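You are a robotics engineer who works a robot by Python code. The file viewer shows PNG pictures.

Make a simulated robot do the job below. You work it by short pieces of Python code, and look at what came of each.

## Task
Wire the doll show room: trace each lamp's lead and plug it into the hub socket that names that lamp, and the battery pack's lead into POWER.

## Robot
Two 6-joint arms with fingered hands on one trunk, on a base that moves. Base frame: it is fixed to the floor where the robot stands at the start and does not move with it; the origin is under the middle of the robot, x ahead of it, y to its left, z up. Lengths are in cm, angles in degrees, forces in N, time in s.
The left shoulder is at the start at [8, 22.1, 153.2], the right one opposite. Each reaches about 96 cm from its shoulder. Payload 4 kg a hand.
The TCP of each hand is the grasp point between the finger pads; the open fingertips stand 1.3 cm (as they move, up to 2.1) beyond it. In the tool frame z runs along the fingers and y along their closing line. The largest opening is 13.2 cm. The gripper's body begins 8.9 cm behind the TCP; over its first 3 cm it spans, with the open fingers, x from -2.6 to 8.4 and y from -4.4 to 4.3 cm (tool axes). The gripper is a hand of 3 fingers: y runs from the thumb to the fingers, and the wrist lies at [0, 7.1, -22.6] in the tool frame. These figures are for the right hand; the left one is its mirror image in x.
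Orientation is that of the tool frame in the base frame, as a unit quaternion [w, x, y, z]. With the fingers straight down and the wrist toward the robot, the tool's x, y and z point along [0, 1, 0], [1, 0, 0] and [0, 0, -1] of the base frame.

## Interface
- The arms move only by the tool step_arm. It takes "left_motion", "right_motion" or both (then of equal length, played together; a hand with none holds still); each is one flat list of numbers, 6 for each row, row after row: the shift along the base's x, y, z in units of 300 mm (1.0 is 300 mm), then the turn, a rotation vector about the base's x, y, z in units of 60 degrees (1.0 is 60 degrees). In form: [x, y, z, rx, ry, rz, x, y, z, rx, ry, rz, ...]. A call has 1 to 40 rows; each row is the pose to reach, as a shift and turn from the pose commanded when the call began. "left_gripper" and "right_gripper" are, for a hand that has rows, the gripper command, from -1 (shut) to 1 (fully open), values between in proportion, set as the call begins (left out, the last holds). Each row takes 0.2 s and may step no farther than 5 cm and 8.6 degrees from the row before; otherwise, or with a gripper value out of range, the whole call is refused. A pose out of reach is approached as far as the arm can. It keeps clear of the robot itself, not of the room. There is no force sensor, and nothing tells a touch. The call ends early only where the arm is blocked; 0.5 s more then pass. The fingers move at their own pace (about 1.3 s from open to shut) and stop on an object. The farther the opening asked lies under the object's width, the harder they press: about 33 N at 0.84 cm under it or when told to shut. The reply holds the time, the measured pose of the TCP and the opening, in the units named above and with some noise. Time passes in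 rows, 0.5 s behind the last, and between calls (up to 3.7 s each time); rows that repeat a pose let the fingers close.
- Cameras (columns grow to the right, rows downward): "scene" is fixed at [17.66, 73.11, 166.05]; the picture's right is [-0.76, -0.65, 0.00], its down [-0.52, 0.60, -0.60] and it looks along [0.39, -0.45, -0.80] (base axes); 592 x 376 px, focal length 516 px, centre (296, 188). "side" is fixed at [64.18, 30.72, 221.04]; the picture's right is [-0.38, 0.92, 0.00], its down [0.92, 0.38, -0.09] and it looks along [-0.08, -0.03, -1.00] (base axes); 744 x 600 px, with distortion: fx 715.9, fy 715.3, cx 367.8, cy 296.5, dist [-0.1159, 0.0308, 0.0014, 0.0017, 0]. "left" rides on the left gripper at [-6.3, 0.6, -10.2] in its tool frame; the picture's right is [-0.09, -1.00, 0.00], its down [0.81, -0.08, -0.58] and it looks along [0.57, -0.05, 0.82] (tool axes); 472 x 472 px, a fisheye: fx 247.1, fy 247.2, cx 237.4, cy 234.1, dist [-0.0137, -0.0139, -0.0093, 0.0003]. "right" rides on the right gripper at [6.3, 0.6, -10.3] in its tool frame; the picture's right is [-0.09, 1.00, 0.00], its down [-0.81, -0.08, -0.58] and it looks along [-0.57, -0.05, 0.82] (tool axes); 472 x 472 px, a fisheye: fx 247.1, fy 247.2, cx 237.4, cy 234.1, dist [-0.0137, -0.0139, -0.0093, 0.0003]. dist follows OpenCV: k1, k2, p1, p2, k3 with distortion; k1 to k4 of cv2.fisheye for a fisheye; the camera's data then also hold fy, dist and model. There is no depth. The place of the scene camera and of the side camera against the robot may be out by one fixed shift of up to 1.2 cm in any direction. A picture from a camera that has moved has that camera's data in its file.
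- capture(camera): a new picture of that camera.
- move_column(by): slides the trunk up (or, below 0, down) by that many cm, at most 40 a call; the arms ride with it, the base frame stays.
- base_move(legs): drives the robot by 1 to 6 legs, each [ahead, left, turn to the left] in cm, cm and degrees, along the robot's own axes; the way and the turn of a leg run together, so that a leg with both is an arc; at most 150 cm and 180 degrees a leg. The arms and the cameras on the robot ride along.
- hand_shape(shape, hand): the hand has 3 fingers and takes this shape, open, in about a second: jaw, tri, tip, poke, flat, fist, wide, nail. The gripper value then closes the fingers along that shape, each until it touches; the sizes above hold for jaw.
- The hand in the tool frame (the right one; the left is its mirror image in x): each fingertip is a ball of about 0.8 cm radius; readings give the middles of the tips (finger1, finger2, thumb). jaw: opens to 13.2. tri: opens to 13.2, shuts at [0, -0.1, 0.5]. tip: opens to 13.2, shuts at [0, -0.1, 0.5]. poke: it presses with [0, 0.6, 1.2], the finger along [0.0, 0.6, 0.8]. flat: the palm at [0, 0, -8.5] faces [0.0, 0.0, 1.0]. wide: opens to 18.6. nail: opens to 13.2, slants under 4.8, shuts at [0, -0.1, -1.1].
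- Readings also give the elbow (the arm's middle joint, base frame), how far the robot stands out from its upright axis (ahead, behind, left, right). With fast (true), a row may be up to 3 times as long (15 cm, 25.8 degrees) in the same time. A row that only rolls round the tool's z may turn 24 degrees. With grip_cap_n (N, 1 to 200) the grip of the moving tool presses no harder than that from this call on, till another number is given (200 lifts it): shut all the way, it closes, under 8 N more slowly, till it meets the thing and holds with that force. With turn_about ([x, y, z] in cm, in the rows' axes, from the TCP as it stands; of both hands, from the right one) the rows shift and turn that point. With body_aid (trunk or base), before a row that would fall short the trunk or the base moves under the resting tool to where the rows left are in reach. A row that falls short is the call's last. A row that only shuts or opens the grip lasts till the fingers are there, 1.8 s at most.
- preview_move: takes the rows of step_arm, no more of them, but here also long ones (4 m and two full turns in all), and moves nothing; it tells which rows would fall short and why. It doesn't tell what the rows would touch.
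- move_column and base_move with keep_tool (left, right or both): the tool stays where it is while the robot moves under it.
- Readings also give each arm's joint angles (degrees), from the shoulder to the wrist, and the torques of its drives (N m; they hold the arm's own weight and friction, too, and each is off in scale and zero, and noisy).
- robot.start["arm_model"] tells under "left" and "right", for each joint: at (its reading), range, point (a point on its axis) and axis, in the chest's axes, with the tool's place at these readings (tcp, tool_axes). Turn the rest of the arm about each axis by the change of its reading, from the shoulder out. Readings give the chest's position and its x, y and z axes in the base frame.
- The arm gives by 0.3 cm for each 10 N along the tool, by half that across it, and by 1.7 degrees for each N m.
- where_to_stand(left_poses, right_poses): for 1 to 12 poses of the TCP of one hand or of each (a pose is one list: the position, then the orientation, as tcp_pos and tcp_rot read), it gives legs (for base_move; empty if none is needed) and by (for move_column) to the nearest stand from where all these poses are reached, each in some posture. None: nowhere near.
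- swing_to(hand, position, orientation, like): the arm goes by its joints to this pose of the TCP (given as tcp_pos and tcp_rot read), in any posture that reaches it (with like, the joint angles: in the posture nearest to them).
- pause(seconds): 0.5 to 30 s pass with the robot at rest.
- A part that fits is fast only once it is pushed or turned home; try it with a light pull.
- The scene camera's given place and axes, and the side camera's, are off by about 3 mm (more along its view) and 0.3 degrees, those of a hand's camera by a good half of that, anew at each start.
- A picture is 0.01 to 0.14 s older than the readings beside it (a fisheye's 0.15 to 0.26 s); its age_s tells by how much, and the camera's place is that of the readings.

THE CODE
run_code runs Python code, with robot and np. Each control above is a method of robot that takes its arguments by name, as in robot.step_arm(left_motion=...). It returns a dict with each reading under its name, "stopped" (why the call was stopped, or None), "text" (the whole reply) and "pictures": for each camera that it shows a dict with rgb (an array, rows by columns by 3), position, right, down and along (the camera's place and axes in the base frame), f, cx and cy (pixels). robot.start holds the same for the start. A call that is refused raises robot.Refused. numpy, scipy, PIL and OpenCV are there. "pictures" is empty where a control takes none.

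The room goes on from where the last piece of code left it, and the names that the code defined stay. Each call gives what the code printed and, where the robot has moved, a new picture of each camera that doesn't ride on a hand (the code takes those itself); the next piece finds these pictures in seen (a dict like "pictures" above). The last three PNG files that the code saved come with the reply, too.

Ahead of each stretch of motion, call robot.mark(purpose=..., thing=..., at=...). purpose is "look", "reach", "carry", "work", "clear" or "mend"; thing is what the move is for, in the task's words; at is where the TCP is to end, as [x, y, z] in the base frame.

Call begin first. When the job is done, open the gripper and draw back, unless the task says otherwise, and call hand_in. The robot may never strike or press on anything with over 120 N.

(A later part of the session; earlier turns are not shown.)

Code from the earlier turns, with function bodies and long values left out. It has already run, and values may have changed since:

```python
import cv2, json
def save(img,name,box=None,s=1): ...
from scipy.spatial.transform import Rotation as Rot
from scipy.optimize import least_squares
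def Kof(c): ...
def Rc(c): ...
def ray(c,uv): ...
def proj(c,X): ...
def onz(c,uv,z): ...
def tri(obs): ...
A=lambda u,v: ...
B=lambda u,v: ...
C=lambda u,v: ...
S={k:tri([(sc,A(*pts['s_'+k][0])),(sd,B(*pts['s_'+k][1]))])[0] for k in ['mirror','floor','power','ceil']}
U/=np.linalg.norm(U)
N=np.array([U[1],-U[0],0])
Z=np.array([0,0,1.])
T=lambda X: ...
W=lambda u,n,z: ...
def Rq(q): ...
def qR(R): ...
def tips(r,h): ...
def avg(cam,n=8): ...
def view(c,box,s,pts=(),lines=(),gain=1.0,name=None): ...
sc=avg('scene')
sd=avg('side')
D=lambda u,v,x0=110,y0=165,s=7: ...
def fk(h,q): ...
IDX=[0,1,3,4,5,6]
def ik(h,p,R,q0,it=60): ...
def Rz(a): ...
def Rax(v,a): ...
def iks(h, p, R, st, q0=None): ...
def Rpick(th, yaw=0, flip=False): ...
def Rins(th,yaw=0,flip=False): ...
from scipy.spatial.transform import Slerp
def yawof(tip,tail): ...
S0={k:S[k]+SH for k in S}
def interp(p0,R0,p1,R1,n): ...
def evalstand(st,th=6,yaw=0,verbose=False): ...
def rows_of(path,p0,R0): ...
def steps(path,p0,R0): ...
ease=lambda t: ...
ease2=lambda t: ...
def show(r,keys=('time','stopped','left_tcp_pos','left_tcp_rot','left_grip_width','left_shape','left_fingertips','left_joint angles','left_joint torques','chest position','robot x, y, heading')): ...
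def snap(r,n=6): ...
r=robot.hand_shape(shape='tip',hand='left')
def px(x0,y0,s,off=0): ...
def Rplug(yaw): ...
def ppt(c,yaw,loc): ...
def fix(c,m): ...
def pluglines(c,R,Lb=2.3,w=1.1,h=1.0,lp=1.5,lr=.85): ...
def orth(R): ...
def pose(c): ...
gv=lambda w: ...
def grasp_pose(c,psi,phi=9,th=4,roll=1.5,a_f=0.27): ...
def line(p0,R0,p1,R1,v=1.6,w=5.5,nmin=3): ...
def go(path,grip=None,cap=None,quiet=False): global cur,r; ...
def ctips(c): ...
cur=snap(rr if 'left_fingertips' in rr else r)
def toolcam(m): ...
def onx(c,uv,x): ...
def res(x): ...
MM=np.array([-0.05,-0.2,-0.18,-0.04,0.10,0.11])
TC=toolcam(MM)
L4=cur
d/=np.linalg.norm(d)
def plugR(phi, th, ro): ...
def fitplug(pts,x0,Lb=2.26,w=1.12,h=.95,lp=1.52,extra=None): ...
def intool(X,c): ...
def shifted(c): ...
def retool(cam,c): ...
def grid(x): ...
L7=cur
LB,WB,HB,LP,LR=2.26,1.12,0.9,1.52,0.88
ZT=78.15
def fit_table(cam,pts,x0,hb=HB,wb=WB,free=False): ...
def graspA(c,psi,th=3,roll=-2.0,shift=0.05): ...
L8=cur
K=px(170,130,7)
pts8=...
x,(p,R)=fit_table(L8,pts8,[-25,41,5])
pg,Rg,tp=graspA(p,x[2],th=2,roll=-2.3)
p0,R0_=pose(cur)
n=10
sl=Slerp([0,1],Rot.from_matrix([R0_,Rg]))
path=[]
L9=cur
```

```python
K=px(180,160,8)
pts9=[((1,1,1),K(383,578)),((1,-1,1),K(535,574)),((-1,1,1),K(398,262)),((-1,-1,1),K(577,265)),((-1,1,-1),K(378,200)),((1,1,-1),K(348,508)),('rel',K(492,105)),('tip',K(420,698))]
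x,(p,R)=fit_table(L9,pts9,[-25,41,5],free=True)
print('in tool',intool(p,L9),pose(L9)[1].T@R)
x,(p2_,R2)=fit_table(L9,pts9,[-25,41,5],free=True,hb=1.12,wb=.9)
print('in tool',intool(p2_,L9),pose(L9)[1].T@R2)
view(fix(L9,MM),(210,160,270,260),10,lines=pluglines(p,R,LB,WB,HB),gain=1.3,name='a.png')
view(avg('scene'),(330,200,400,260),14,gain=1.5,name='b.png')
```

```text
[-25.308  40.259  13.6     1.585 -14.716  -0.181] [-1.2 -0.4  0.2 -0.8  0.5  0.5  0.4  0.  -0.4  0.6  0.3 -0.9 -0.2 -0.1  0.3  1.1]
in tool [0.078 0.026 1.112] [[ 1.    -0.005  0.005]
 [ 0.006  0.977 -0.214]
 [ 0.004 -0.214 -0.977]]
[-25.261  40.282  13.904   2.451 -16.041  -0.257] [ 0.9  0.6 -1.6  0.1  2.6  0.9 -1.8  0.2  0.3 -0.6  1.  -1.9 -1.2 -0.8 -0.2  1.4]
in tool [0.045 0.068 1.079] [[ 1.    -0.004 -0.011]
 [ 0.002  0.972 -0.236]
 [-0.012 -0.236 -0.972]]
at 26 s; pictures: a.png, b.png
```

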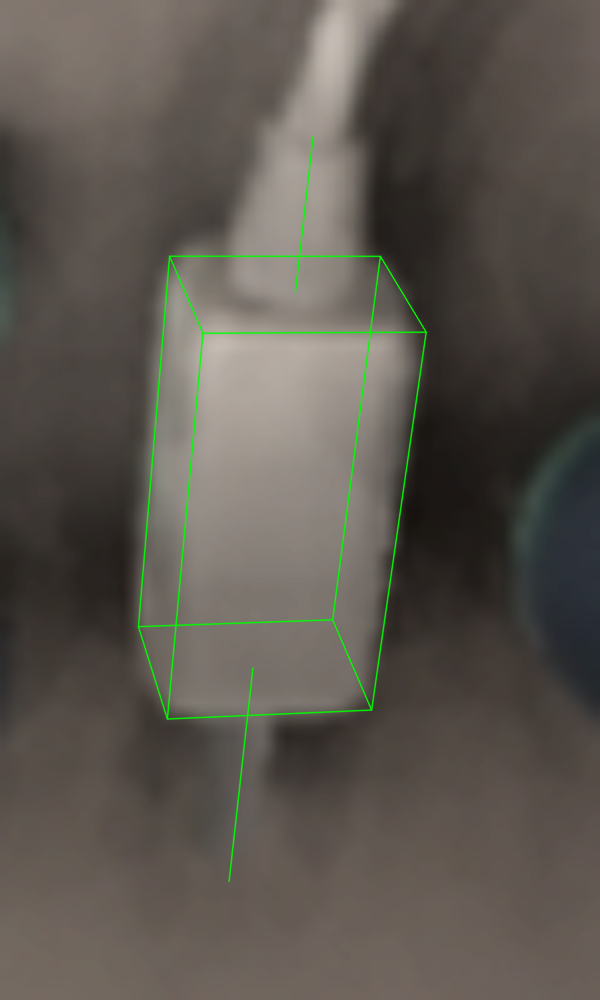

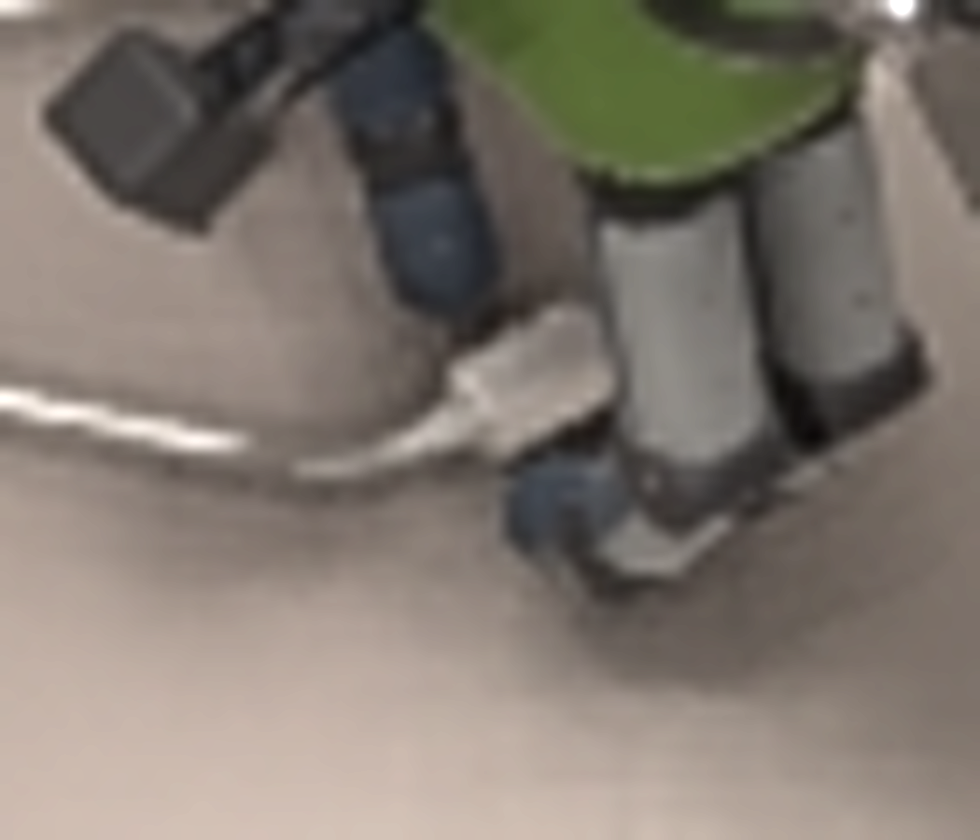

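```python
p0,R0_=pose(cur)
go([(p0,R0_)]*6,grip=-1,cap=15)
L10=cur
view(fix(cur,MM),(180,160,300,280),8,pts=ctips(cur),gain=1.8,name='a.png')
```

```text
t 28.4 stopped None tcp [-25.365  40.384  79.475] err [-0.014 -0.002 -0.051] rot err [ 0.004 -0.02  -0.022] read [-25.279  40.415  79.35 ]
 w 0.85 [[-1.19, 1.17, 0.51], [1.15, 1.21, 0.56], [0.02, -1.21, 0.3]] q [-29.5, -18.5, 0.0, 117.7, 22.0, -68.6, 145.5] tq [-0.26, 2.66, 0.18, 7.0, 0.26, 0.45, 0.01] chest z 137.15
at 28 s; pictures: scene, side, a.png
```

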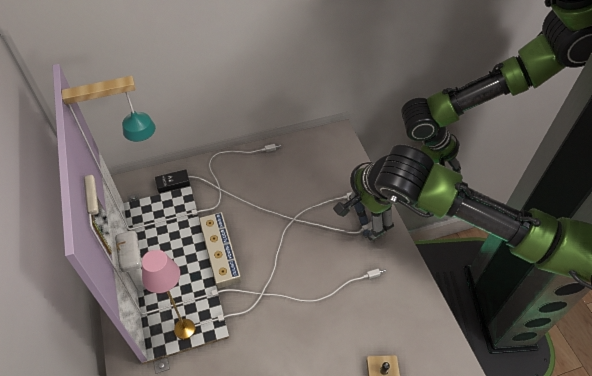

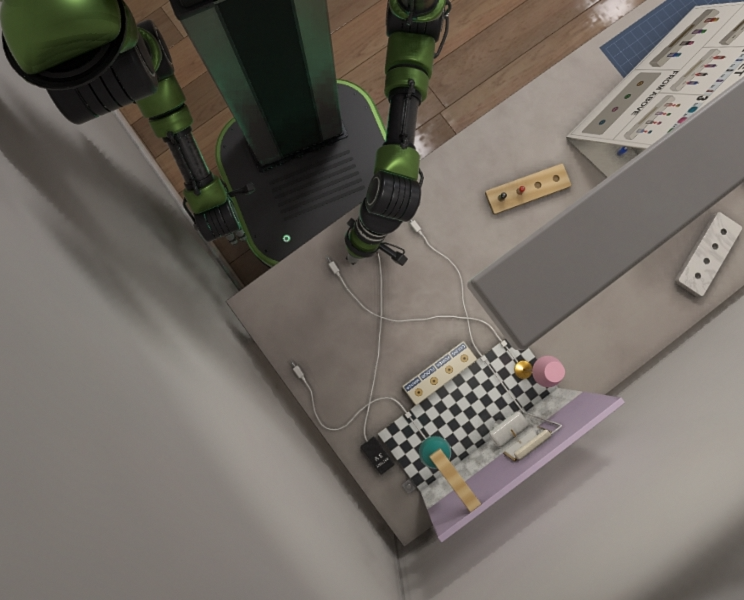

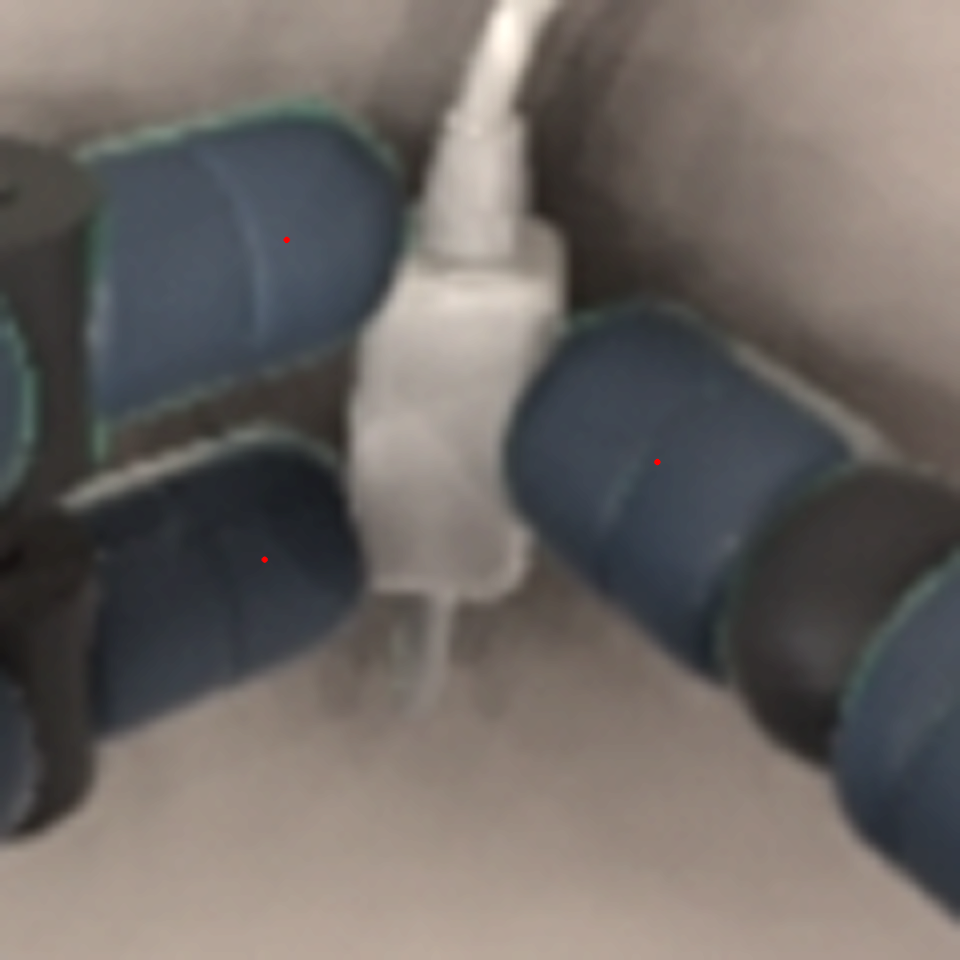

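```python
ch=np.array(r['chest position']);ST=(*T(ch),45.1);print(ST)
qn=np.array(r['left_joint angles'])
def wfk(q):
    p,R,ps,ax=fk('left',q);Rb=Rz(ST[3]);c=W(*ST[:3]);return c+Rb@p,Rb@R,c+ps@Rb.T,ax@Rb.T
print(T(wfk(qn)[0]),T(pose(cur)[0]))
for k in S0:
    for yaw in (-20,-13,-6,0,6):
        print(k,yaw,[q[IDX].round(0) for q in iks('left',S0[k]+Z*2.1,Rins(5,yaw),ST)])
```

```text
(np.float64(-21.00812863649603), np.float64(7.6611964595900695), np.float64(137.15), 45.1)
[-25.386  40.287  79.319] [-25.365  40.384  79.475]
mirror -20 [array([-18.,   2.,  68., 116., -32., -29.]), array([-18.,   2.,  68., -64.,  32., 151.])]
mirror -13 [array([-22.,   2.,  68., 132., -23., -42.]), array([-22.,   2.,  68., -48.,  23., 138.])]
mirror -6 [array([-27.,   3.,  67., 161., -17., -69.]), array([-27.,   3.,  67., -19.,  17., 111.])]
mirror 0 [array([-30.,   5.,  65.,  14.,  17.,  80.])]
mirror 6 [array([-33.,   7.,  62.,  39.,  21.,  57.]), array([ -33.,    7.,   62., -141.,  -21., -123.])]
floor -20 [array([-13.,  -0.,  71., 111., -36., -25.]), array([-13.,  -0.,  71., -69.,  36., 155.])]
floor -13 [array([-17.,  -1.,  72., 123., -26., -34.]), array([-17.,  -1.,  72., -57.,  26., 146.])]
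floor -6 [array([-22.,  -0.,  71., 146., -18., -55.]), array([-22.,  -0.,  71., -34.,  18., 125.])]
floor 0 [array([-26.,   1.,  70.,  -1.,  16.,  94.])]
floor 6 [array([-29.,   3.,  68.,  31.,  18.,  64.]), array([ -30.,    3.,   68., -149.,  -18., -116.])]
power -20 [array([ -7.,  -3.,  73., 107., -41., -22.]), array([ -7.,  -3.,  73., -73.,  41., 158.])]
power -13 [array([-12.,  -4.,  74., 116., -31., -29.]), array([-12.,  -4.,  74., -64.,  31., 151.])]
power -6 [array([-17.,  -3.,  74., 134., -21., -44.]), array([-17.,  -3.,  74., -46.,  21., 136.])]
power 0 [array([-21.,  -3.,  73., 161., -16., -69.]), array([-21.,  -3.,  73., -19.,  16., 111.])]
power 6 [array([-25.,  -1.,  72.,  17.,  16.,  77.]), array([ -25.,   -1.,   72., -163.,  -16., -103.])]
ceil -20 [array([ -1.,  -5.,  76., 103., -47., -19.]), array([ -1.,  -5.,  76., -77.,  47., 161.])]
ceil -13 [array([ -6.,  -6.,  77., 110., -36., -24.]), array([ -6.,  -6.,  77., -70.,  36., 156.])]
ceil -6 [array([-11.,  -6.,  78., 123., -26., -34.]), array([-11.,  -6.,  78., -57.,  26., 146.])]
ceil 0 [array([-15.,  -6.,  77., 143., -18., -52.]), array([-15.,  -6.,  77., -37.,  18., 128.])]
ceil 6 [array([-20.,  -5.,  76.,  -2.,  15.,  95.])]
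at 28 s; pictures: none, as the robot has not moved
```

```python
def carry_path(p0,R0,q0,p1,R1,q1guess,lift=5,n=30,arc=0):
    qa,_=iks('left',p0,R0,ST,q0);qb,e=iks('left',p1,R1,ST,q1guess);assert e<.05
    path=[];qq=[]
    for t in np.linspace(0,1,n+1)[1:]:
        s=ease(np.clip((t-0.08)/0.92,0,1))*0.6+0.4*np.clip((t-0.08)/0.92,0,1)
        _,R,_,_=wfk(qa+(qb-qa)*s)
        p=p0+(p1-p0)*s
        p=p+Z*(lift*min(1,t/0.2)**0.9*(1-s)+arc*np.sin(np.pi*s))
        if t==1: R=R1
        path.append((p,R));q,e=iks('left',p,R,ST,qa+(qb-qa)*s if not qq else qq[-1]);qq.append(q)
    return path,np.array(qq)
def report(path,qq,every=3):
    for i,((p,R),q) in enumerate(zip(path,qq)):
        if i%every==0 or i==len(path)-1: print(i,T(p).round(1),q[IDX].round(0),'wrist',T(p+R@[0,7.1,-22.6]).round(1))
    print('max dq',abs(np.diff(qq,axis=0)).max(0)[IDX])
p0,R0_=pose(cur)
Rh=Rins(3,-10);ph=S0['power']+Z*6.0-N*1.5
path,qq=carry_path(p0,R0_,qn,ph,Rh,[-15,-4,0,78,120,-26,-34],lift=5,n=28)
report(path,qq);print(steps(path,p0,R0_))
print(robot.preview_move(left_motion=rows_of(path,p0,R0_))['text'])
```

```text
0 [-25.4  40.4  80.5] [-29. -18. 120.  22. -71. 146.] wrist [-19.2  39.6 103.4]
3 [-25.4  41.4  83.3] [-27. -18. 123.  26. -74. 140.] wrist [-18.3  40.3 105.9]
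6 [-25.6  44.   84.8] [-20. -18. 124.  36. -75. 123.] wrist [-15.9  41.9 106.2]
9 [-25.9  47.5  85. ] [-12. -19. 121.  49. -73.  99.] wrist [-12.6  43.6 104.2]
12 [-26.2  51.5  85.3] [ -5. -19. 116.  63. -71.  73.] wrist [ -9.6  44.8 100.8]
15 [-26.5  55.8  85.7] [ -2. -19. 109.  75. -64.  48.] wrist [-8.3 45.3 96.6]
18 [-26.8  60.   86. ] [ -4. -17. 101.  87. -53.  25.] wrist [-9.3 45.5 92.7]
21 [-27.1  63.7  86.3] [ -8. -14.  93.  98. -41.   3.] wrist [-11.9  46.   89.9]
24 [-27.3  66.7  86.5] [-13. -10.  88. 109. -30. -15.] wrist [-14.6  46.8  88.4]
27 [-27.5  68.7  86.7] [-15.  -8.  84. 117. -23. -28.] wrist [-16.6  47.7  87.9]
max dq [2.774 1.213 2.671 4.585 4.239 8.637]
(np.float64(1.4354346950117682), np.float64(5.821823921725139))
every row is in reach
left fingertips at the last pose, as now bent (base frame): [[58.4, 45.9, 87.9], [58.3, 45.8, 85.5], [60.0, 44.1, 86.7]]
at 28 s; pictures: scene, side
```

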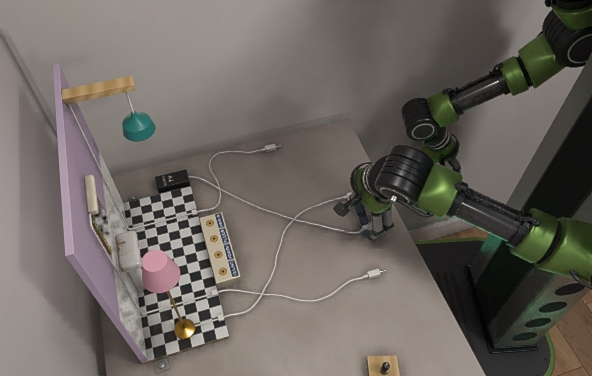

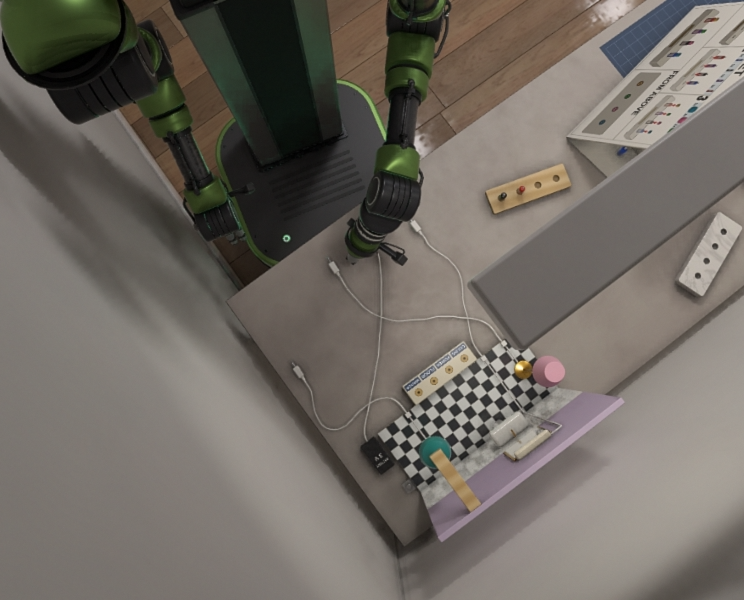

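```python
robot.mark(purpose='carry',thing="battery pack's plug to the POWER socket",at=[float(v) for v in S0['power']+Z*2])
go(path[:6])
L11=cur
save(np.hstack([view(c,(205,165,275,265),9,gain=1.7) for c in (L10,L11)]),'a.png')
```

```text
t 30.2 stopped None tcp [-25.652  43.001  84.758] err [-0.09  -0.016  0.079] rot err [-0.116  0.011  0.376] read [-25.486  42.921  84.76 ]
 w 0.85 [[-1.19, 1.17, 0.51], [1.15, 1.21, 0.56], [0.02, -1.21, 0.3]] q [-23.0, -18.2, 0.0, 124.7, 31.6, -74.8, 130.2] tq [-0.28, 2.04, 0.37, 7.05, 0.49, 0.57, -0.02] chest z 137.15
at 30 s; pictures: scene, side, a.png
```

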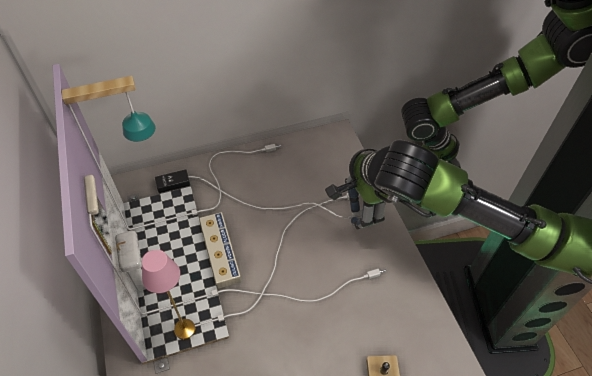

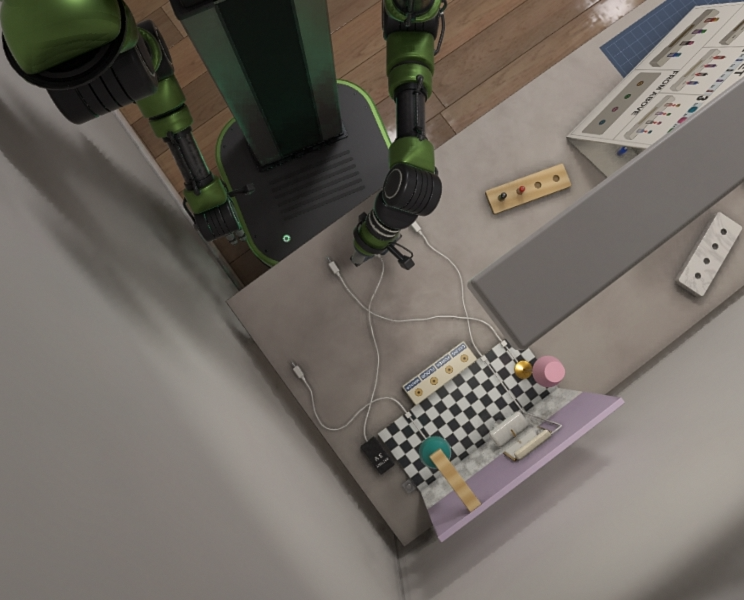

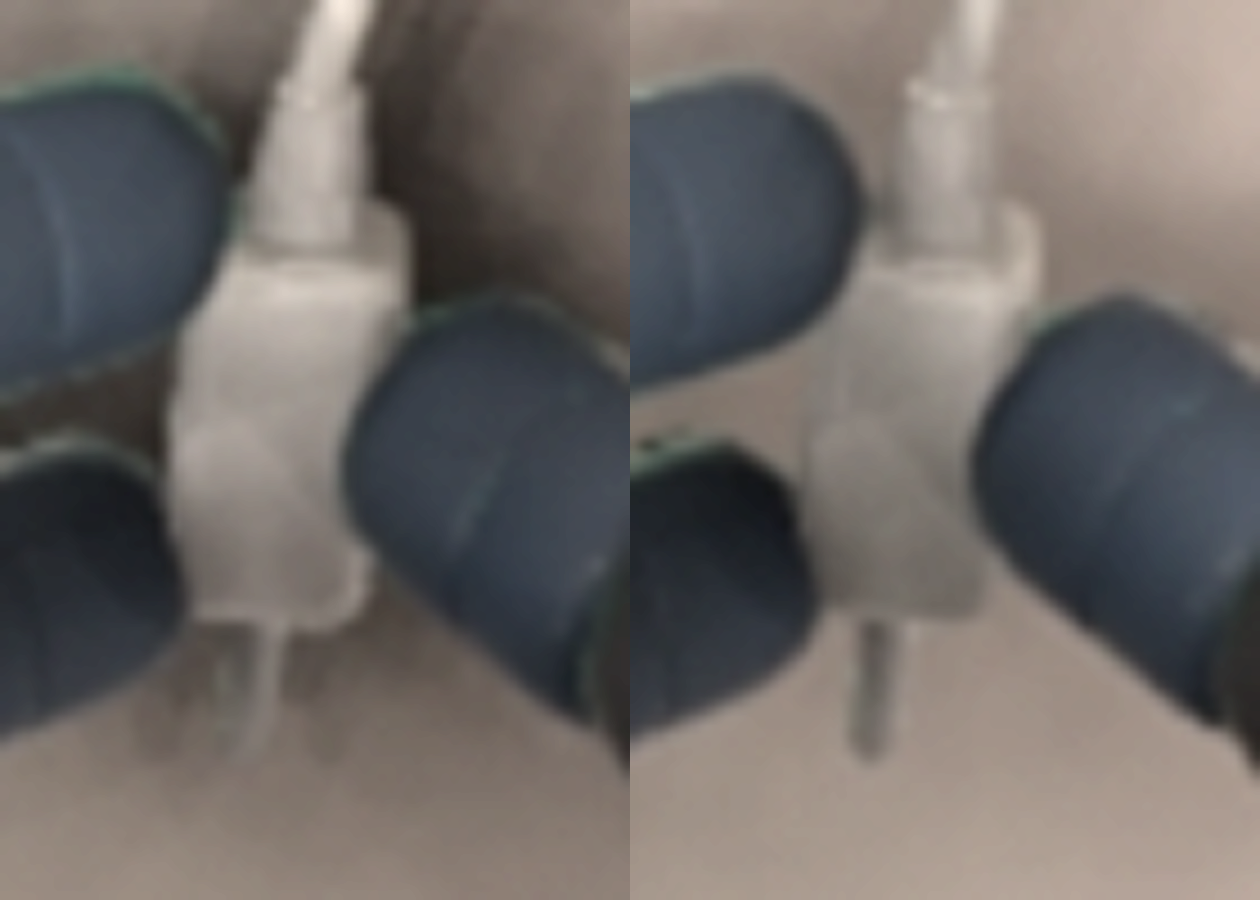

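```python
go(path[6:])
L12=cur
view(cur,(0,0,472,472),2,gain=1.2,name='a.png')
view(fix(cur,MM),(160,150,320,310),6,pts=[S0[k] for k in S0],gain=1.3,name='b.png')
view(avg('scene'),(130,120,400,340),4,gain=1.4,name='c.png')
```

```text
t 35.8 stopped None tcp [-27.431  68.618  86.636] err [ 0.064 -0.072 -0.035] rot err [-0.092  0.044 -0.006] read [-27.333  68.765  86.67 ]
 w 0.84 [[-1.15, 1.12, 0.51], [1.15, 1.21, 0.56], [0.02, -1.21, 0.3]] q [-15.4, -7.8, 0.0, 83.9, 117.5, -23.5, -28.6] tq [-1.04, 6.22, 0.2, 6.98, 0.11, -0.38, -0.12] chest z 137.15
at 36 s; pictures: scene, side, a.png, b.png, c.png
```

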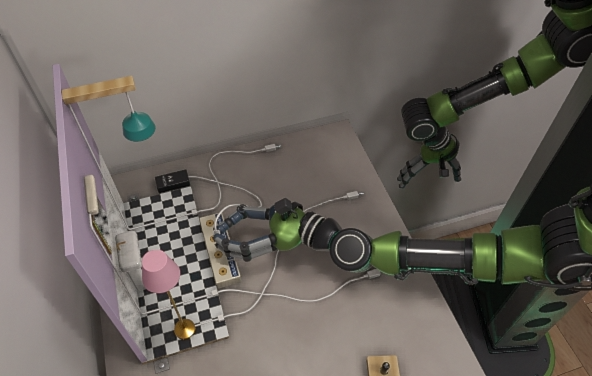

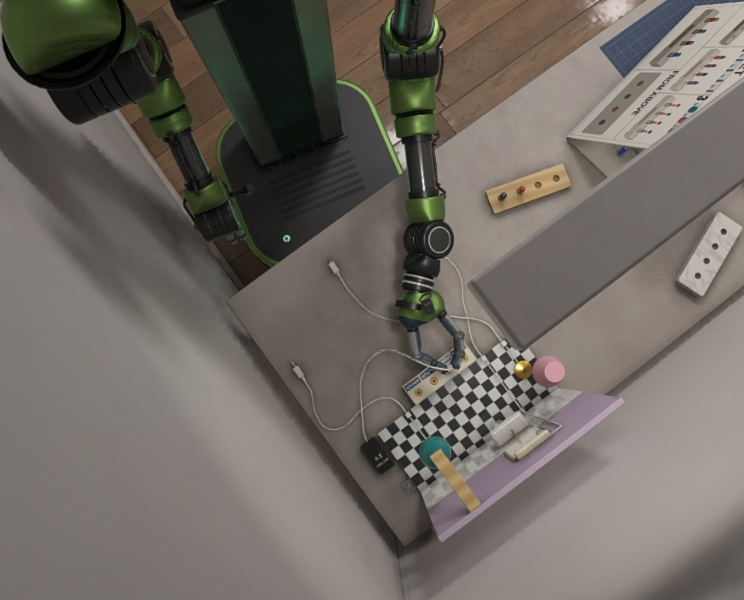

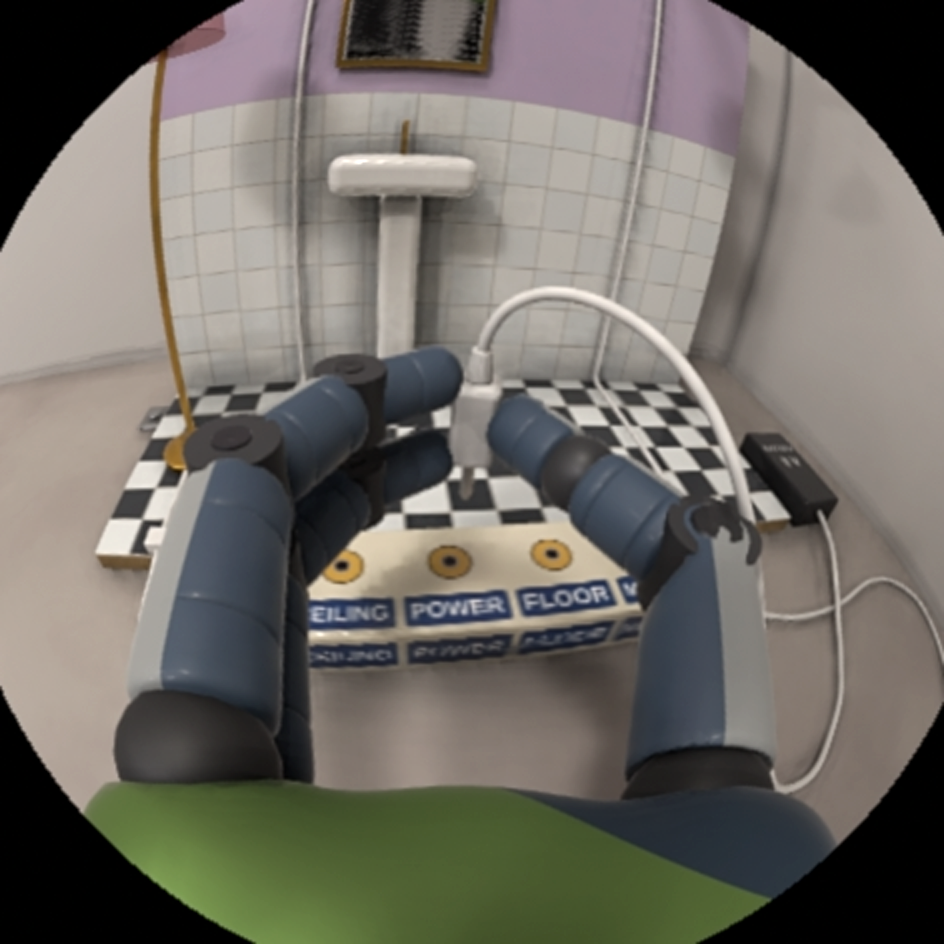

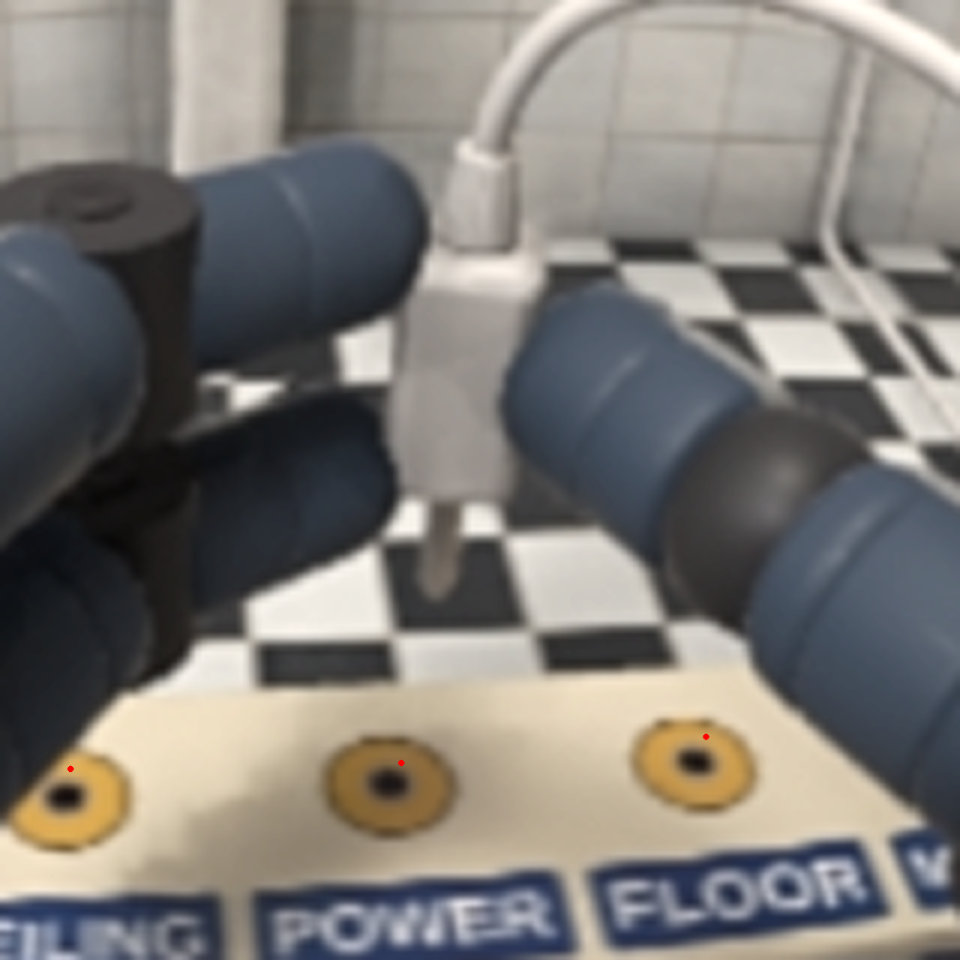

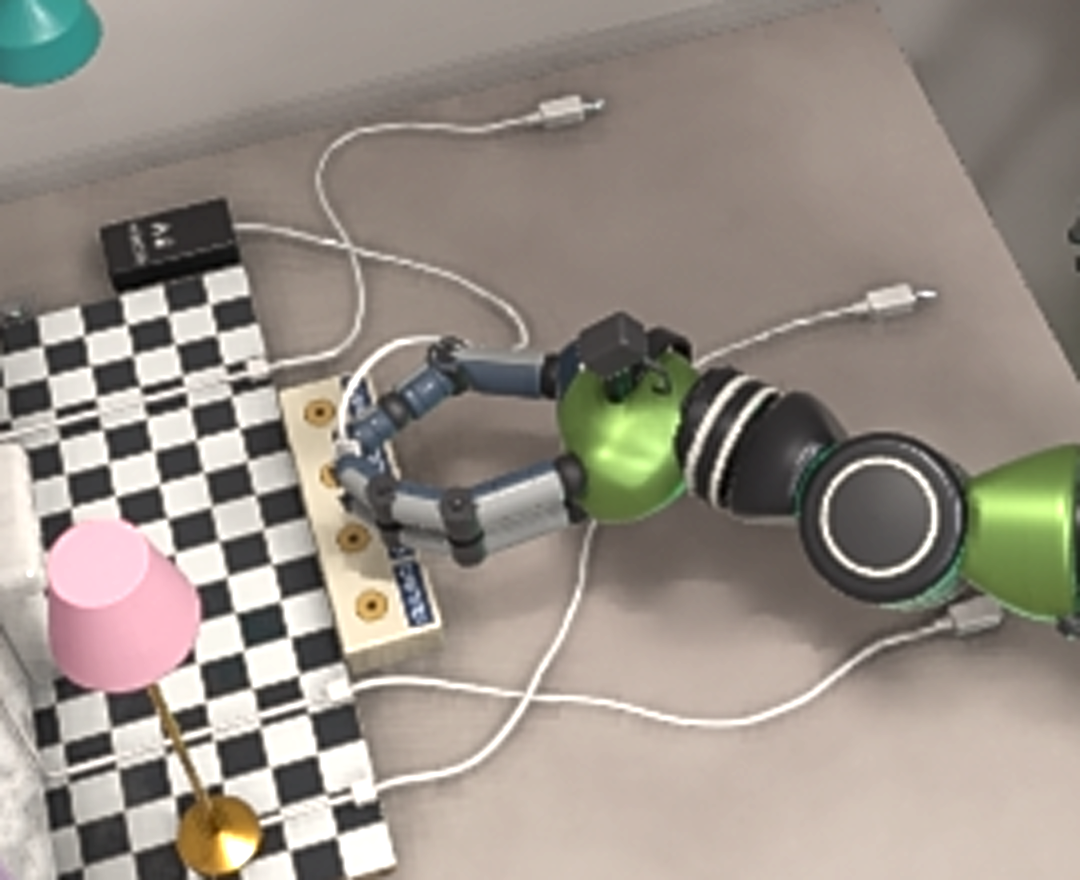

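```python
from scipy.ndimage import map_coordinates
def ring(cam,Xg,rad=0.75,arc=None,verbose=False):
    # fit the ring's dark outline on the horizontal plane through Xg; returns centre pixel, radius
    c=fix(cam,MM);im=cam['rgb'].astype(float);g=im[...,0]*.5+im[...,1]*.5
    X=np.array(Xg,float)
    angs=np.radians(np.arange(0,360,7.5) if arc is None else np.arange(arc[0],arc[1],7.5))
    for it in range(3):
        P_=[]
        for a in angs:
            d=np.cos(a)*U+np.sin(a)*N;rs=np.linspace(rad-.2,rad+.2,41)
            uv=proj(c,X+rs[:,None]*d);v=map_coordinates(g,[uv[:,1],uv[:,0]],order=3)
            v=v-np.linspace(v[0],v[-1],41)*0.5;i=np.argmin(v)
            if 3<i<37: P_.append(T(X+rs[i]*d)[:2])
        P_=np.array(P_)
        s=least_squares(lambda x:np.linalg.norm(P_-x[:2],axis=1)-x[2],[*T(X)[:2],rad],loss='soft_l1',f_scale=.02)
        X=W(s.x[0],s.x[1],X[2]);rad=s.x[2]
    if verbose: print(len(P_),T(X),rad,np.std(s.fun))
    return proj(c,X),rad
K=px(160,150,6);c12=fix(L12,MM)
uvs={}
for k,uv,arc in [('ceil',K(66,797),(-170,80)),('power',K(390,784),None),('floor',K(695,763),None)]:
    uvs[k],rad=ring(L12,onz(c12,uv,80.7),.68,arc,True);print(k,uvs[k],uv)
def hubfit(cam,uvs,sp=3.70):
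    c=fix(cam,MM);idx={'mirror':-2,'floor':-1,'power':0,'ceil':1}
    f=lambda x:np.concatenate([proj(c,W(*x[:3])+Rz(x[3])@U*sp*idx[k])-uv for k,uv in uvs.items()])
    s=least_squares(f,[-27.5,70,80.7,0]);print(s.x,s.fun.round(2));return s.x
hubfit(L12,uvs)
view(L12,(215,165,265,260),10,gain=1.5,name='a.png');view(L12,(205,262,245,300),20,gain=1.3,name='b.png')
# socket spacing from the fixed cameras
for cam,zz in((sd,81.5),(sc,81.5)):
    out=[]
    for k in S:
        uv=proj(cam,S[k]);x0,y0=int(round(uv[0])),int(round(uv[1]));im=cam['rgb'].astype(float)[y0-7:y0+8,x0-7:x0+8]
        w=np.clip((im.mean(2)[0].mean()*0+np.median(im[...,2][[0,-1]])-im[...,2])-15,0,None);yy,xx=np.mgrid[-7:8,-7:8];w*=(np.hypot(xx,yy)<6)
        out.append(T(onz(cam,(x0+(w*xx).sum()/w.sum(),y0+(w*yy).sum()/w.sum()),zz)))
    print(np.array(out).round(2).tolist())
```

```text
32 [-23.666  69.839  80.7  ] 0.6731209621552138 0.043340616968770354
ceil [170.468 283.004] (170.58333333333334, 282.41666666666663)
48 [-27.316  69.838  80.7  ] 0.6853644521444779 0.012411529973121848
power [224.538 280.397] (224.58333333333331, 280.25)
48 [-30.932  69.81   80.7  ] 0.684580228740537 0.013511561361592846
floor [275.324 276.85 ] (275.4166666666667, 276.75)
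[-27.345  70.024  80.472  -0.206] [ 0.07 -0.04 -0.14  0.11  0.08 -0.07]
[[-35.09, 70.36, 81.5], [-31.42, 70.39, 81.5], [-27.72, 70.41, 81.5], [-24.0, 70.4, 81.5]]
[[-35.12, 70.67, 81.5], [-31.43, 70.68, 81.5], [-27.75, 70.69, 81.5], [-24.05, 70.68, 81.5]]
at 36 s; pictures: a.png, b.png
```

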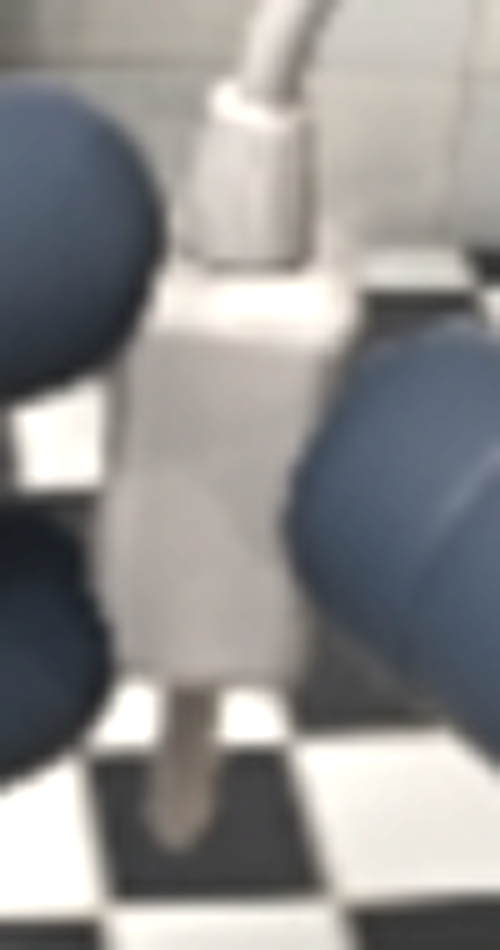

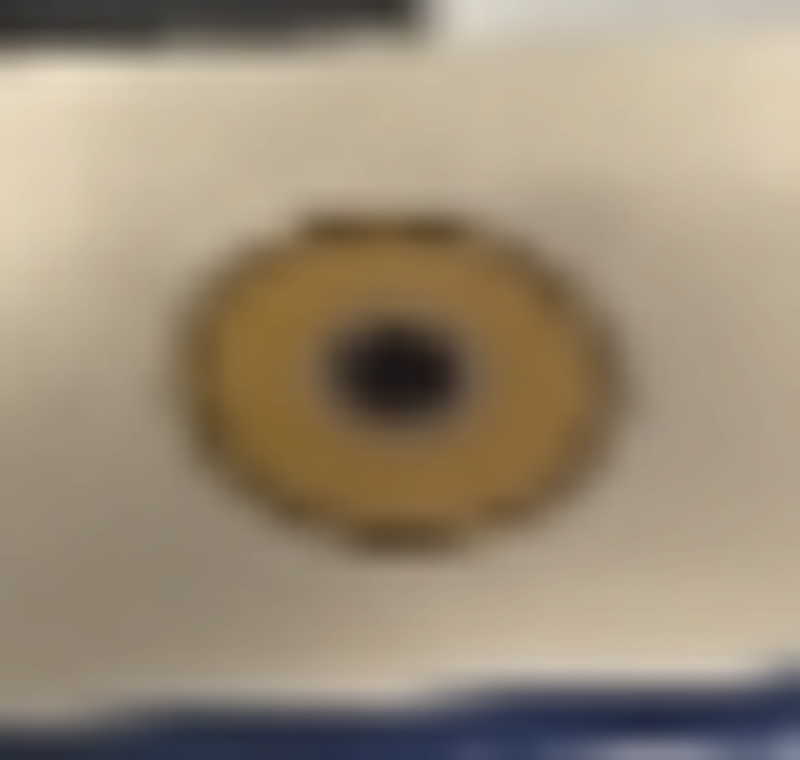

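```python
K=px(215,165,10)
pl=[((LB/2+LP,0,0),K(176,852)),((LB/2,0,HB/2),K(207,685)),((-LB/2,0,HB/2),K(240,332)),((-LB/2-LR,0,0),K(264,100)),((-LB/2,-WB/2,HB/2),K(358,335)),((LB/2,-WB/2,HB/2),K(305,688))]
for ex in (lambda x,R:[],lambda x,R:[(x[4]-2)/1.5*.5],lambda x,R:[(x[4]-2)/1.5*.5,(x[2]-.92)/.12*.5]):
    x,sd_,fu=fitplug(pl,[0,0,.9,0,2,0],extra=ex);print(x,sd_,fu.round(1),'tip',x[:3]+plugR(*x[3:])@[LB/2+LP,0,0])
# ball centres against the readings
def ballfit(cam,X,arc,r0=.8):
    c=TC;im=cam['rgb'].astype(float);uv0=proj(c,X);dist=np.linalg.norm(X-c['position']);rp=r0/dist*247;P_=[]
    for a in np.radians(np.arange(arc[0],arc[1],6)):
        rs=np.linspace(rp-4,rp+4,81);u=uv0[0]+rs*np.cos(a);v=uv0[1]+rs*np.sin(a)
        g=map_coordinates(im[...,0],[v,u],order=3);i=np.argmax(np.gradient(g));P_.append((u[i],v[i]))
    P_=np.array(P_);s=least_squares(lambda x:np.linalg.norm(P_-x[:2],axis=1)-x[2],[*uv0,rp],loss='soft_l1',f_scale=.3)
    return s.x,uv0,rp
for cam in (L8,L7,L4):
    ft=np.array(cam['r']['left_fingertips'])
    print([np.round(np.r_[a,b,c_],1).tolist() for a,b,c_ in (ballfit(cam,ft[0],(-85,70)),ballfit(cam,ft[1],(-85,60)),ballfit(cam,ft[2],(130,285)))])
```

```text
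[ 0.014  0.05   0.717 -0.062  4.861 -1.425] [0.11  0.021 0.187 0.383 1.379 2.366] [ 0.1 -0.9 -0.6  0.6  0.3 -1.1 -0.5  1.   0.4 -0.6  0.3  0.9] tip [2.655 0.053 0.942]
[ 0.11   0.037  0.88  -0.161  3.506 -1.184] [0.087 0.02  0.149 0.381 1.034 2.423] [ 0.1 -0.6 -0.6  0.5  0.4 -1.3 -0.4  1.2  0.3 -0.7  0.2  0.9  0.5] tip [2.755 0.044 1.042]
[ 0.125  0.035  0.904 -0.173  3.366 -1.154] [0.056 0.018 0.093 0.378 0.798 2.427] [ 0.2 -0.6 -0.6  0.5  0.4 -1.3 -0.4  1.3  0.2 -0.7  0.2  0.9  0.5 -0.1] tip [2.77  0.043 1.06 ]
[[193.3, 187.0, 15.9, 195.1, 187.9, 16.4], [195.4, 227.4, 14.7, 196.7, 228.1, 15.1], [278.9, 216.9, 17.0, 279.8, 217.9, 15.7]]
[[192.5, 186.9, 15.6, 195.1, 187.9, 16.4], [195.9, 227.2, 14.5, 196.7, 228.1, 15.1], [278.4, 216.5, 16.8, 279.8, 217.9, 15.7]]
[[196.1, 187.1, 14.8, 196.7, 189.2, 16.6], [194.9, 227.7, 14.1, 195.9, 230.4, 15.1], [280.0, 216.6, 17.6, 280.4, 218.4, 15.7]]
at 36 s; pictures: none, as the robot has not moved
```

```python
tipT=np.array([2.75,0.045,1.03]);hole=W(-27.34,69.98,80.52)
Ri=Rins(7,-10)
def lowest_wrist(p,R,q0):
    q,e=iks('left',p,R,ST,q0);_,_,ps,ax=wfk(q);a=ax[5]*np.sign(ax[5][2]);h=np.cross(a,np.cross(a,Z));h/=np.linalg.norm(h)
    return T(ps[5]-4.4*a+3.7*h),q[IDX].round(0)
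print(lowest_wrist(hole-Z*.6-Ri@tipT,Ri,r['left_joint angles']))
p0,R0_=pose(cur)
go(line(p0,R0_,hole+Z*0.6-Ri@tipT,Ri,v=0.7))
L13=cur
view(cur,(190,200,290,300),10,gain=1.3,name='a.png')
```

```text
(array([-15.989,  49.168,  79.832]), array([-14.,  -5.,  78., 117., -25., -27.]))
t 37.4 stopped None tcp [-27.194  69.467  83.954] err [ 0.071  0.172 -0.021] rot err [ 0.266  0.14  -0.071] read [-27.178  69.313  84.04 ]
 w 0.84 [[-1.15, 1.12, 0.51], [1.15, 1.21, 0.56], [0.02, -1.21, 0.3]] q [-14.3, -6.2, 0.0, 80.4, 113.5, -23.9, -23.4] tq [-1.0, 7.64, -0.14, 6.63, 0.27, -0.36, -0.08] chest z 137.15
at 37 s; pictures: scene, side, a.png
```

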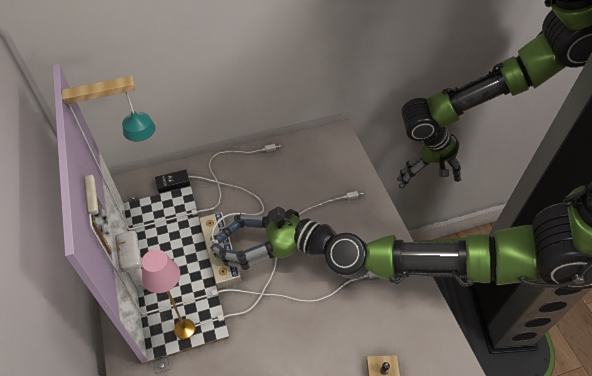

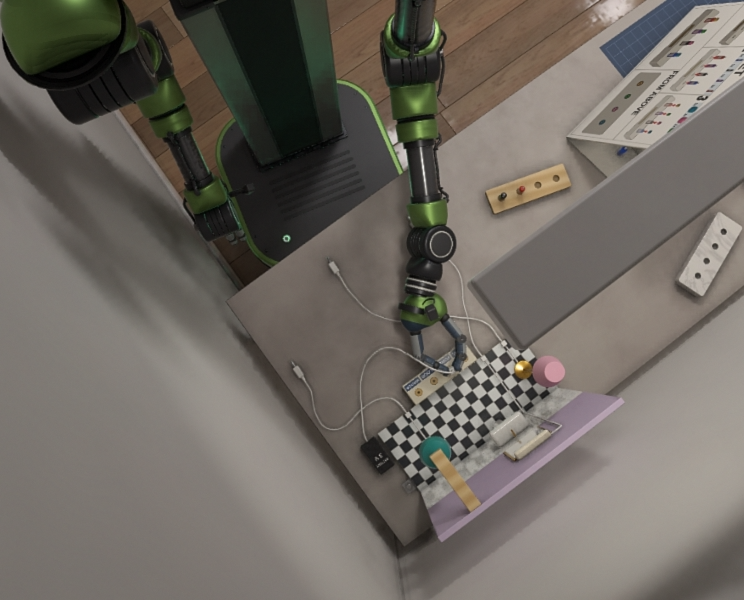

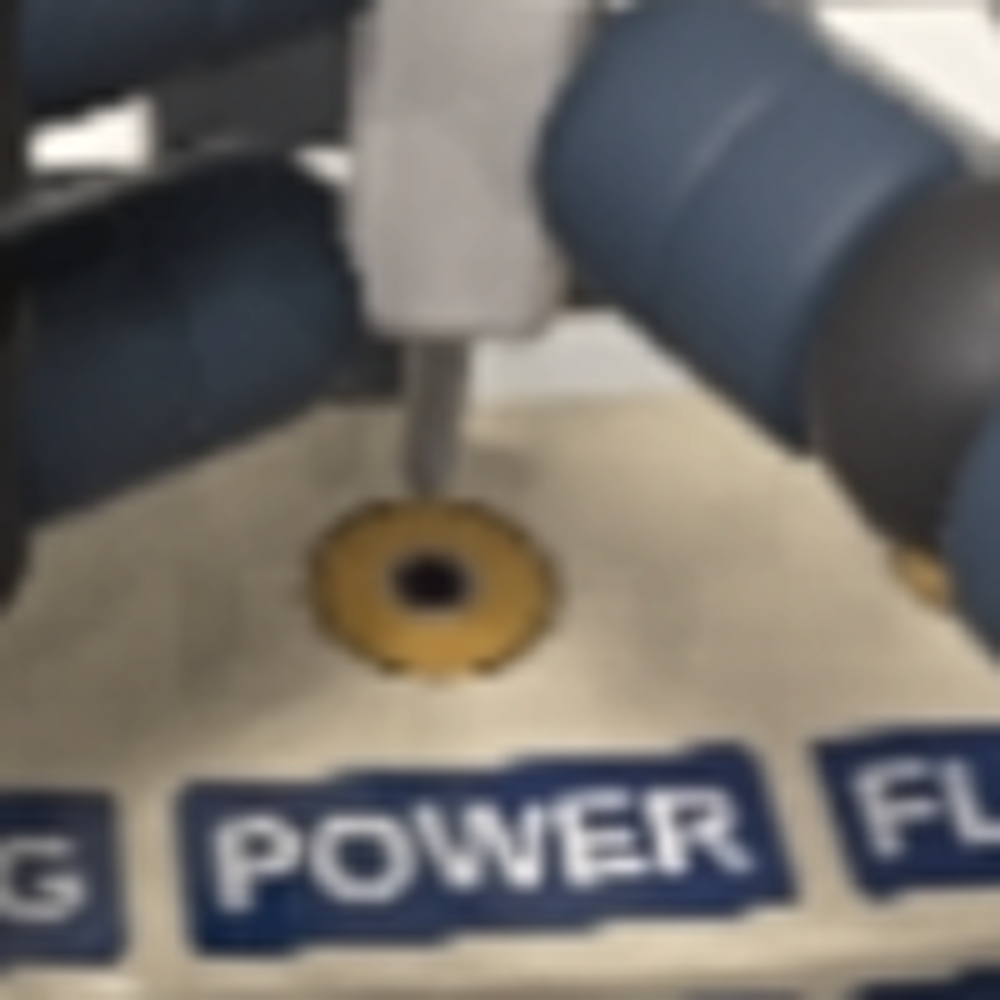

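```python
from matplotlib.path import Path as MPath
from scipy.ndimage import gaussian_filter
FREE=MPath([(205,256),(185,272),(160,298),(160,385),(310,385),(313,303),(285,268),(270,256)])
HZ=80.47;HUB=np.array([-27.345,70.024,HZ])
c12=fix(L12,MM)
uu,nn=np.meshgrid(np.arange(-36,-21.5,.04),np.arange(67.45,71.3,.04));GX=uu[...,None]*U+nn[...,None]*N+HZ*Z;GX=GX.reshape(-1,3)
def samp(cam,c,X):
    uv=proj(c,X);g=gaussian_filter(np.log(cam['rgb'].astype(float)[...,0]+10),.8);g=g-gaussian_filter(g,4)
    return map_coordinates(g,[uv[:,1],uv[:,0]],order=1),uv
REF,uv=samp(L12,c12,GX);RM=FREE.contains_points(uv)
def hubalign(cam,d0=(0,0,0),mask=None):
    # returns d: the hub lies at HUB+d in this picture's (noisy) frame
    c=fix(cam,MM);g=gaussian_filter(np.log(cam['rgb'].astype(float)[...,0]+10),.8);g=g-gaussian_filter(g,4)
    d=np.array(d0,float)
    for it in range(2):
        m=RM&FREE.contains_points(proj(c,GX+W(*d)))
        if mask is not None: m&=mask(proj(c,GX+W(*d)))
        X=GX[m];ref=REF[m]
        def f(x):
            uv=proj(c,X+W(*x[:3]));return map_coordinates(g,[uv[:,1],uv[:,0]],order=1)*x[3]-ref
        s=least_squares(f,[*d,1],loss='soft_l1',f_scale=.1,diff_step=None,x_scale=[1,1,1,1]);d=s.x[:3]
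    print('align',d,m.sum(),'rms',np.std(s.fun).round(3),'of',np.std(ref).round(3));return d
c13=fix(L13,MM)
uv13,rad=ring(L13,onz(c13,(232.8,257.8),HZ),.7,None,True)
d=hubalign(L13,T(onz(c13,uv13,HZ))-HUB)
h13=onz(c13,uv13,HZ+d[2]);print('hole',T(h13),HUB+d)
print('parallax',T(tri([(c12,uvs['power']),(c13,uv13)])[0]))
p,R=pose(L13);print('tip',T(p+R@tipT),proj(TC,tipT),'tip-hole',T(p+R@tipT-h13))
```

```text
Traceback (most recent call last):
  File "code40", line 2, in <module>
    from matplotlib.path import Path as MPath
ModuleNotFoundError: No module named 'matplotlib'
at 37 s; pictures: none, as the robot has not moved
```

```python
from scipy.ndimage import gaussian_filter
class MPath:
    def __init__(s,pts):
        s.m=np.zeros((472,472),np.uint8);cv2.fillPoly(s.m,[np.array(pts,np.int32)],1)
    def contains_points(s,uv):
        i=np.clip(np.round(uv).astype(int),0,471);return s.m[i[:,1],i[:,0]]>0
FREE=MPath([(205,256),(185,272),(160,298),(160,385),(310,385),(313,303),(285,268),(270,256)])
HZ=80.47;HUB=np.array([-27.345,70.024,HZ])
c12=fix(L12,MM)
uu,nn=np.meshgrid(np.arange(-36,-21.5,.04),np.arange(67.45,71.3,.04));GX=uu[...,None]*U+nn[...,None]*N+HZ*Z;GX=GX.reshape(-1,3)
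def prep(cam):
    g=gaussian_filter(np.log(cam['rgb'].astype(float)[...,0]+10),.8);return g-gaussian_filter(g,3)
uv=proj(c12,GX);REF=map_coordinates(prep(L12),[uv[:,1],uv[:,0]],order=1);RM=FREE.contains_points(uv)
def hubalign(cam,d0=(0,0,0),mask=None):
    # returns d: the hub lies at HUB+d in this picture's (noisy) frame
    c=fix(cam,MM);g=prep(cam)
    d=np.array(d0,float)
    for it in range(2):
        m=RM&FREE.contains_points(proj(c,GX+W(*d)))
        if mask is not None: m&=mask(proj(c,GX+W(*d)))
        X=GX[m];ref=REF[m]
        def f(x):
            uv=proj(c,X+W(*(x[:3]-1)));return map_coordinates(g,[uv[:,1],uv[:,0]],order=1)*x[3]-ref
        s=least_squares(f,[*(d+1),1],loss='soft_l1',f_scale=.1,diff_step=3e-3);d=s.x[:3]-1
    print('align',d,m.sum(),'rms',np.std(s.fun).round(3),'of',np.std(ref).round(3));return d
c13=fix(L13,MM)
uv13,rad=ring(L13,onz(c13,(232.8,257.8),HZ),.7,None,True)
d=hubalign(L13,T(onz(c13,uv13,HZ))-HUB)
h13=onz(c13,uv13,HZ+d[2]);print('hole',T(h13),HUB+d)
print('parallax',T(tri([(c12,uvs['power']),(c13,uv13)])[0]))
p,R=pose(L13);print('tip',T(p+R@tipT),proj(TC,tipT),'tip-hole',T(p+R@tipT-h13))
```

```text
48 [-27.312  70.04   80.47 ] 0.6839496693003763 0.026018713961368217
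align [ 0.005  0.144 -0.157] 10733 rms 0.068 of 0.216
hole [-27.346  70.181  80.313] [-27.34   70.168  80.313]
parallax [-27.46   70.602  79.825]
tip [-27.257  70.16   81.101] [232.287 249.215] tip-hole [ 0.089 -0.021  0.787]
at 37 s; pictures: none, as the robot has not moved
```

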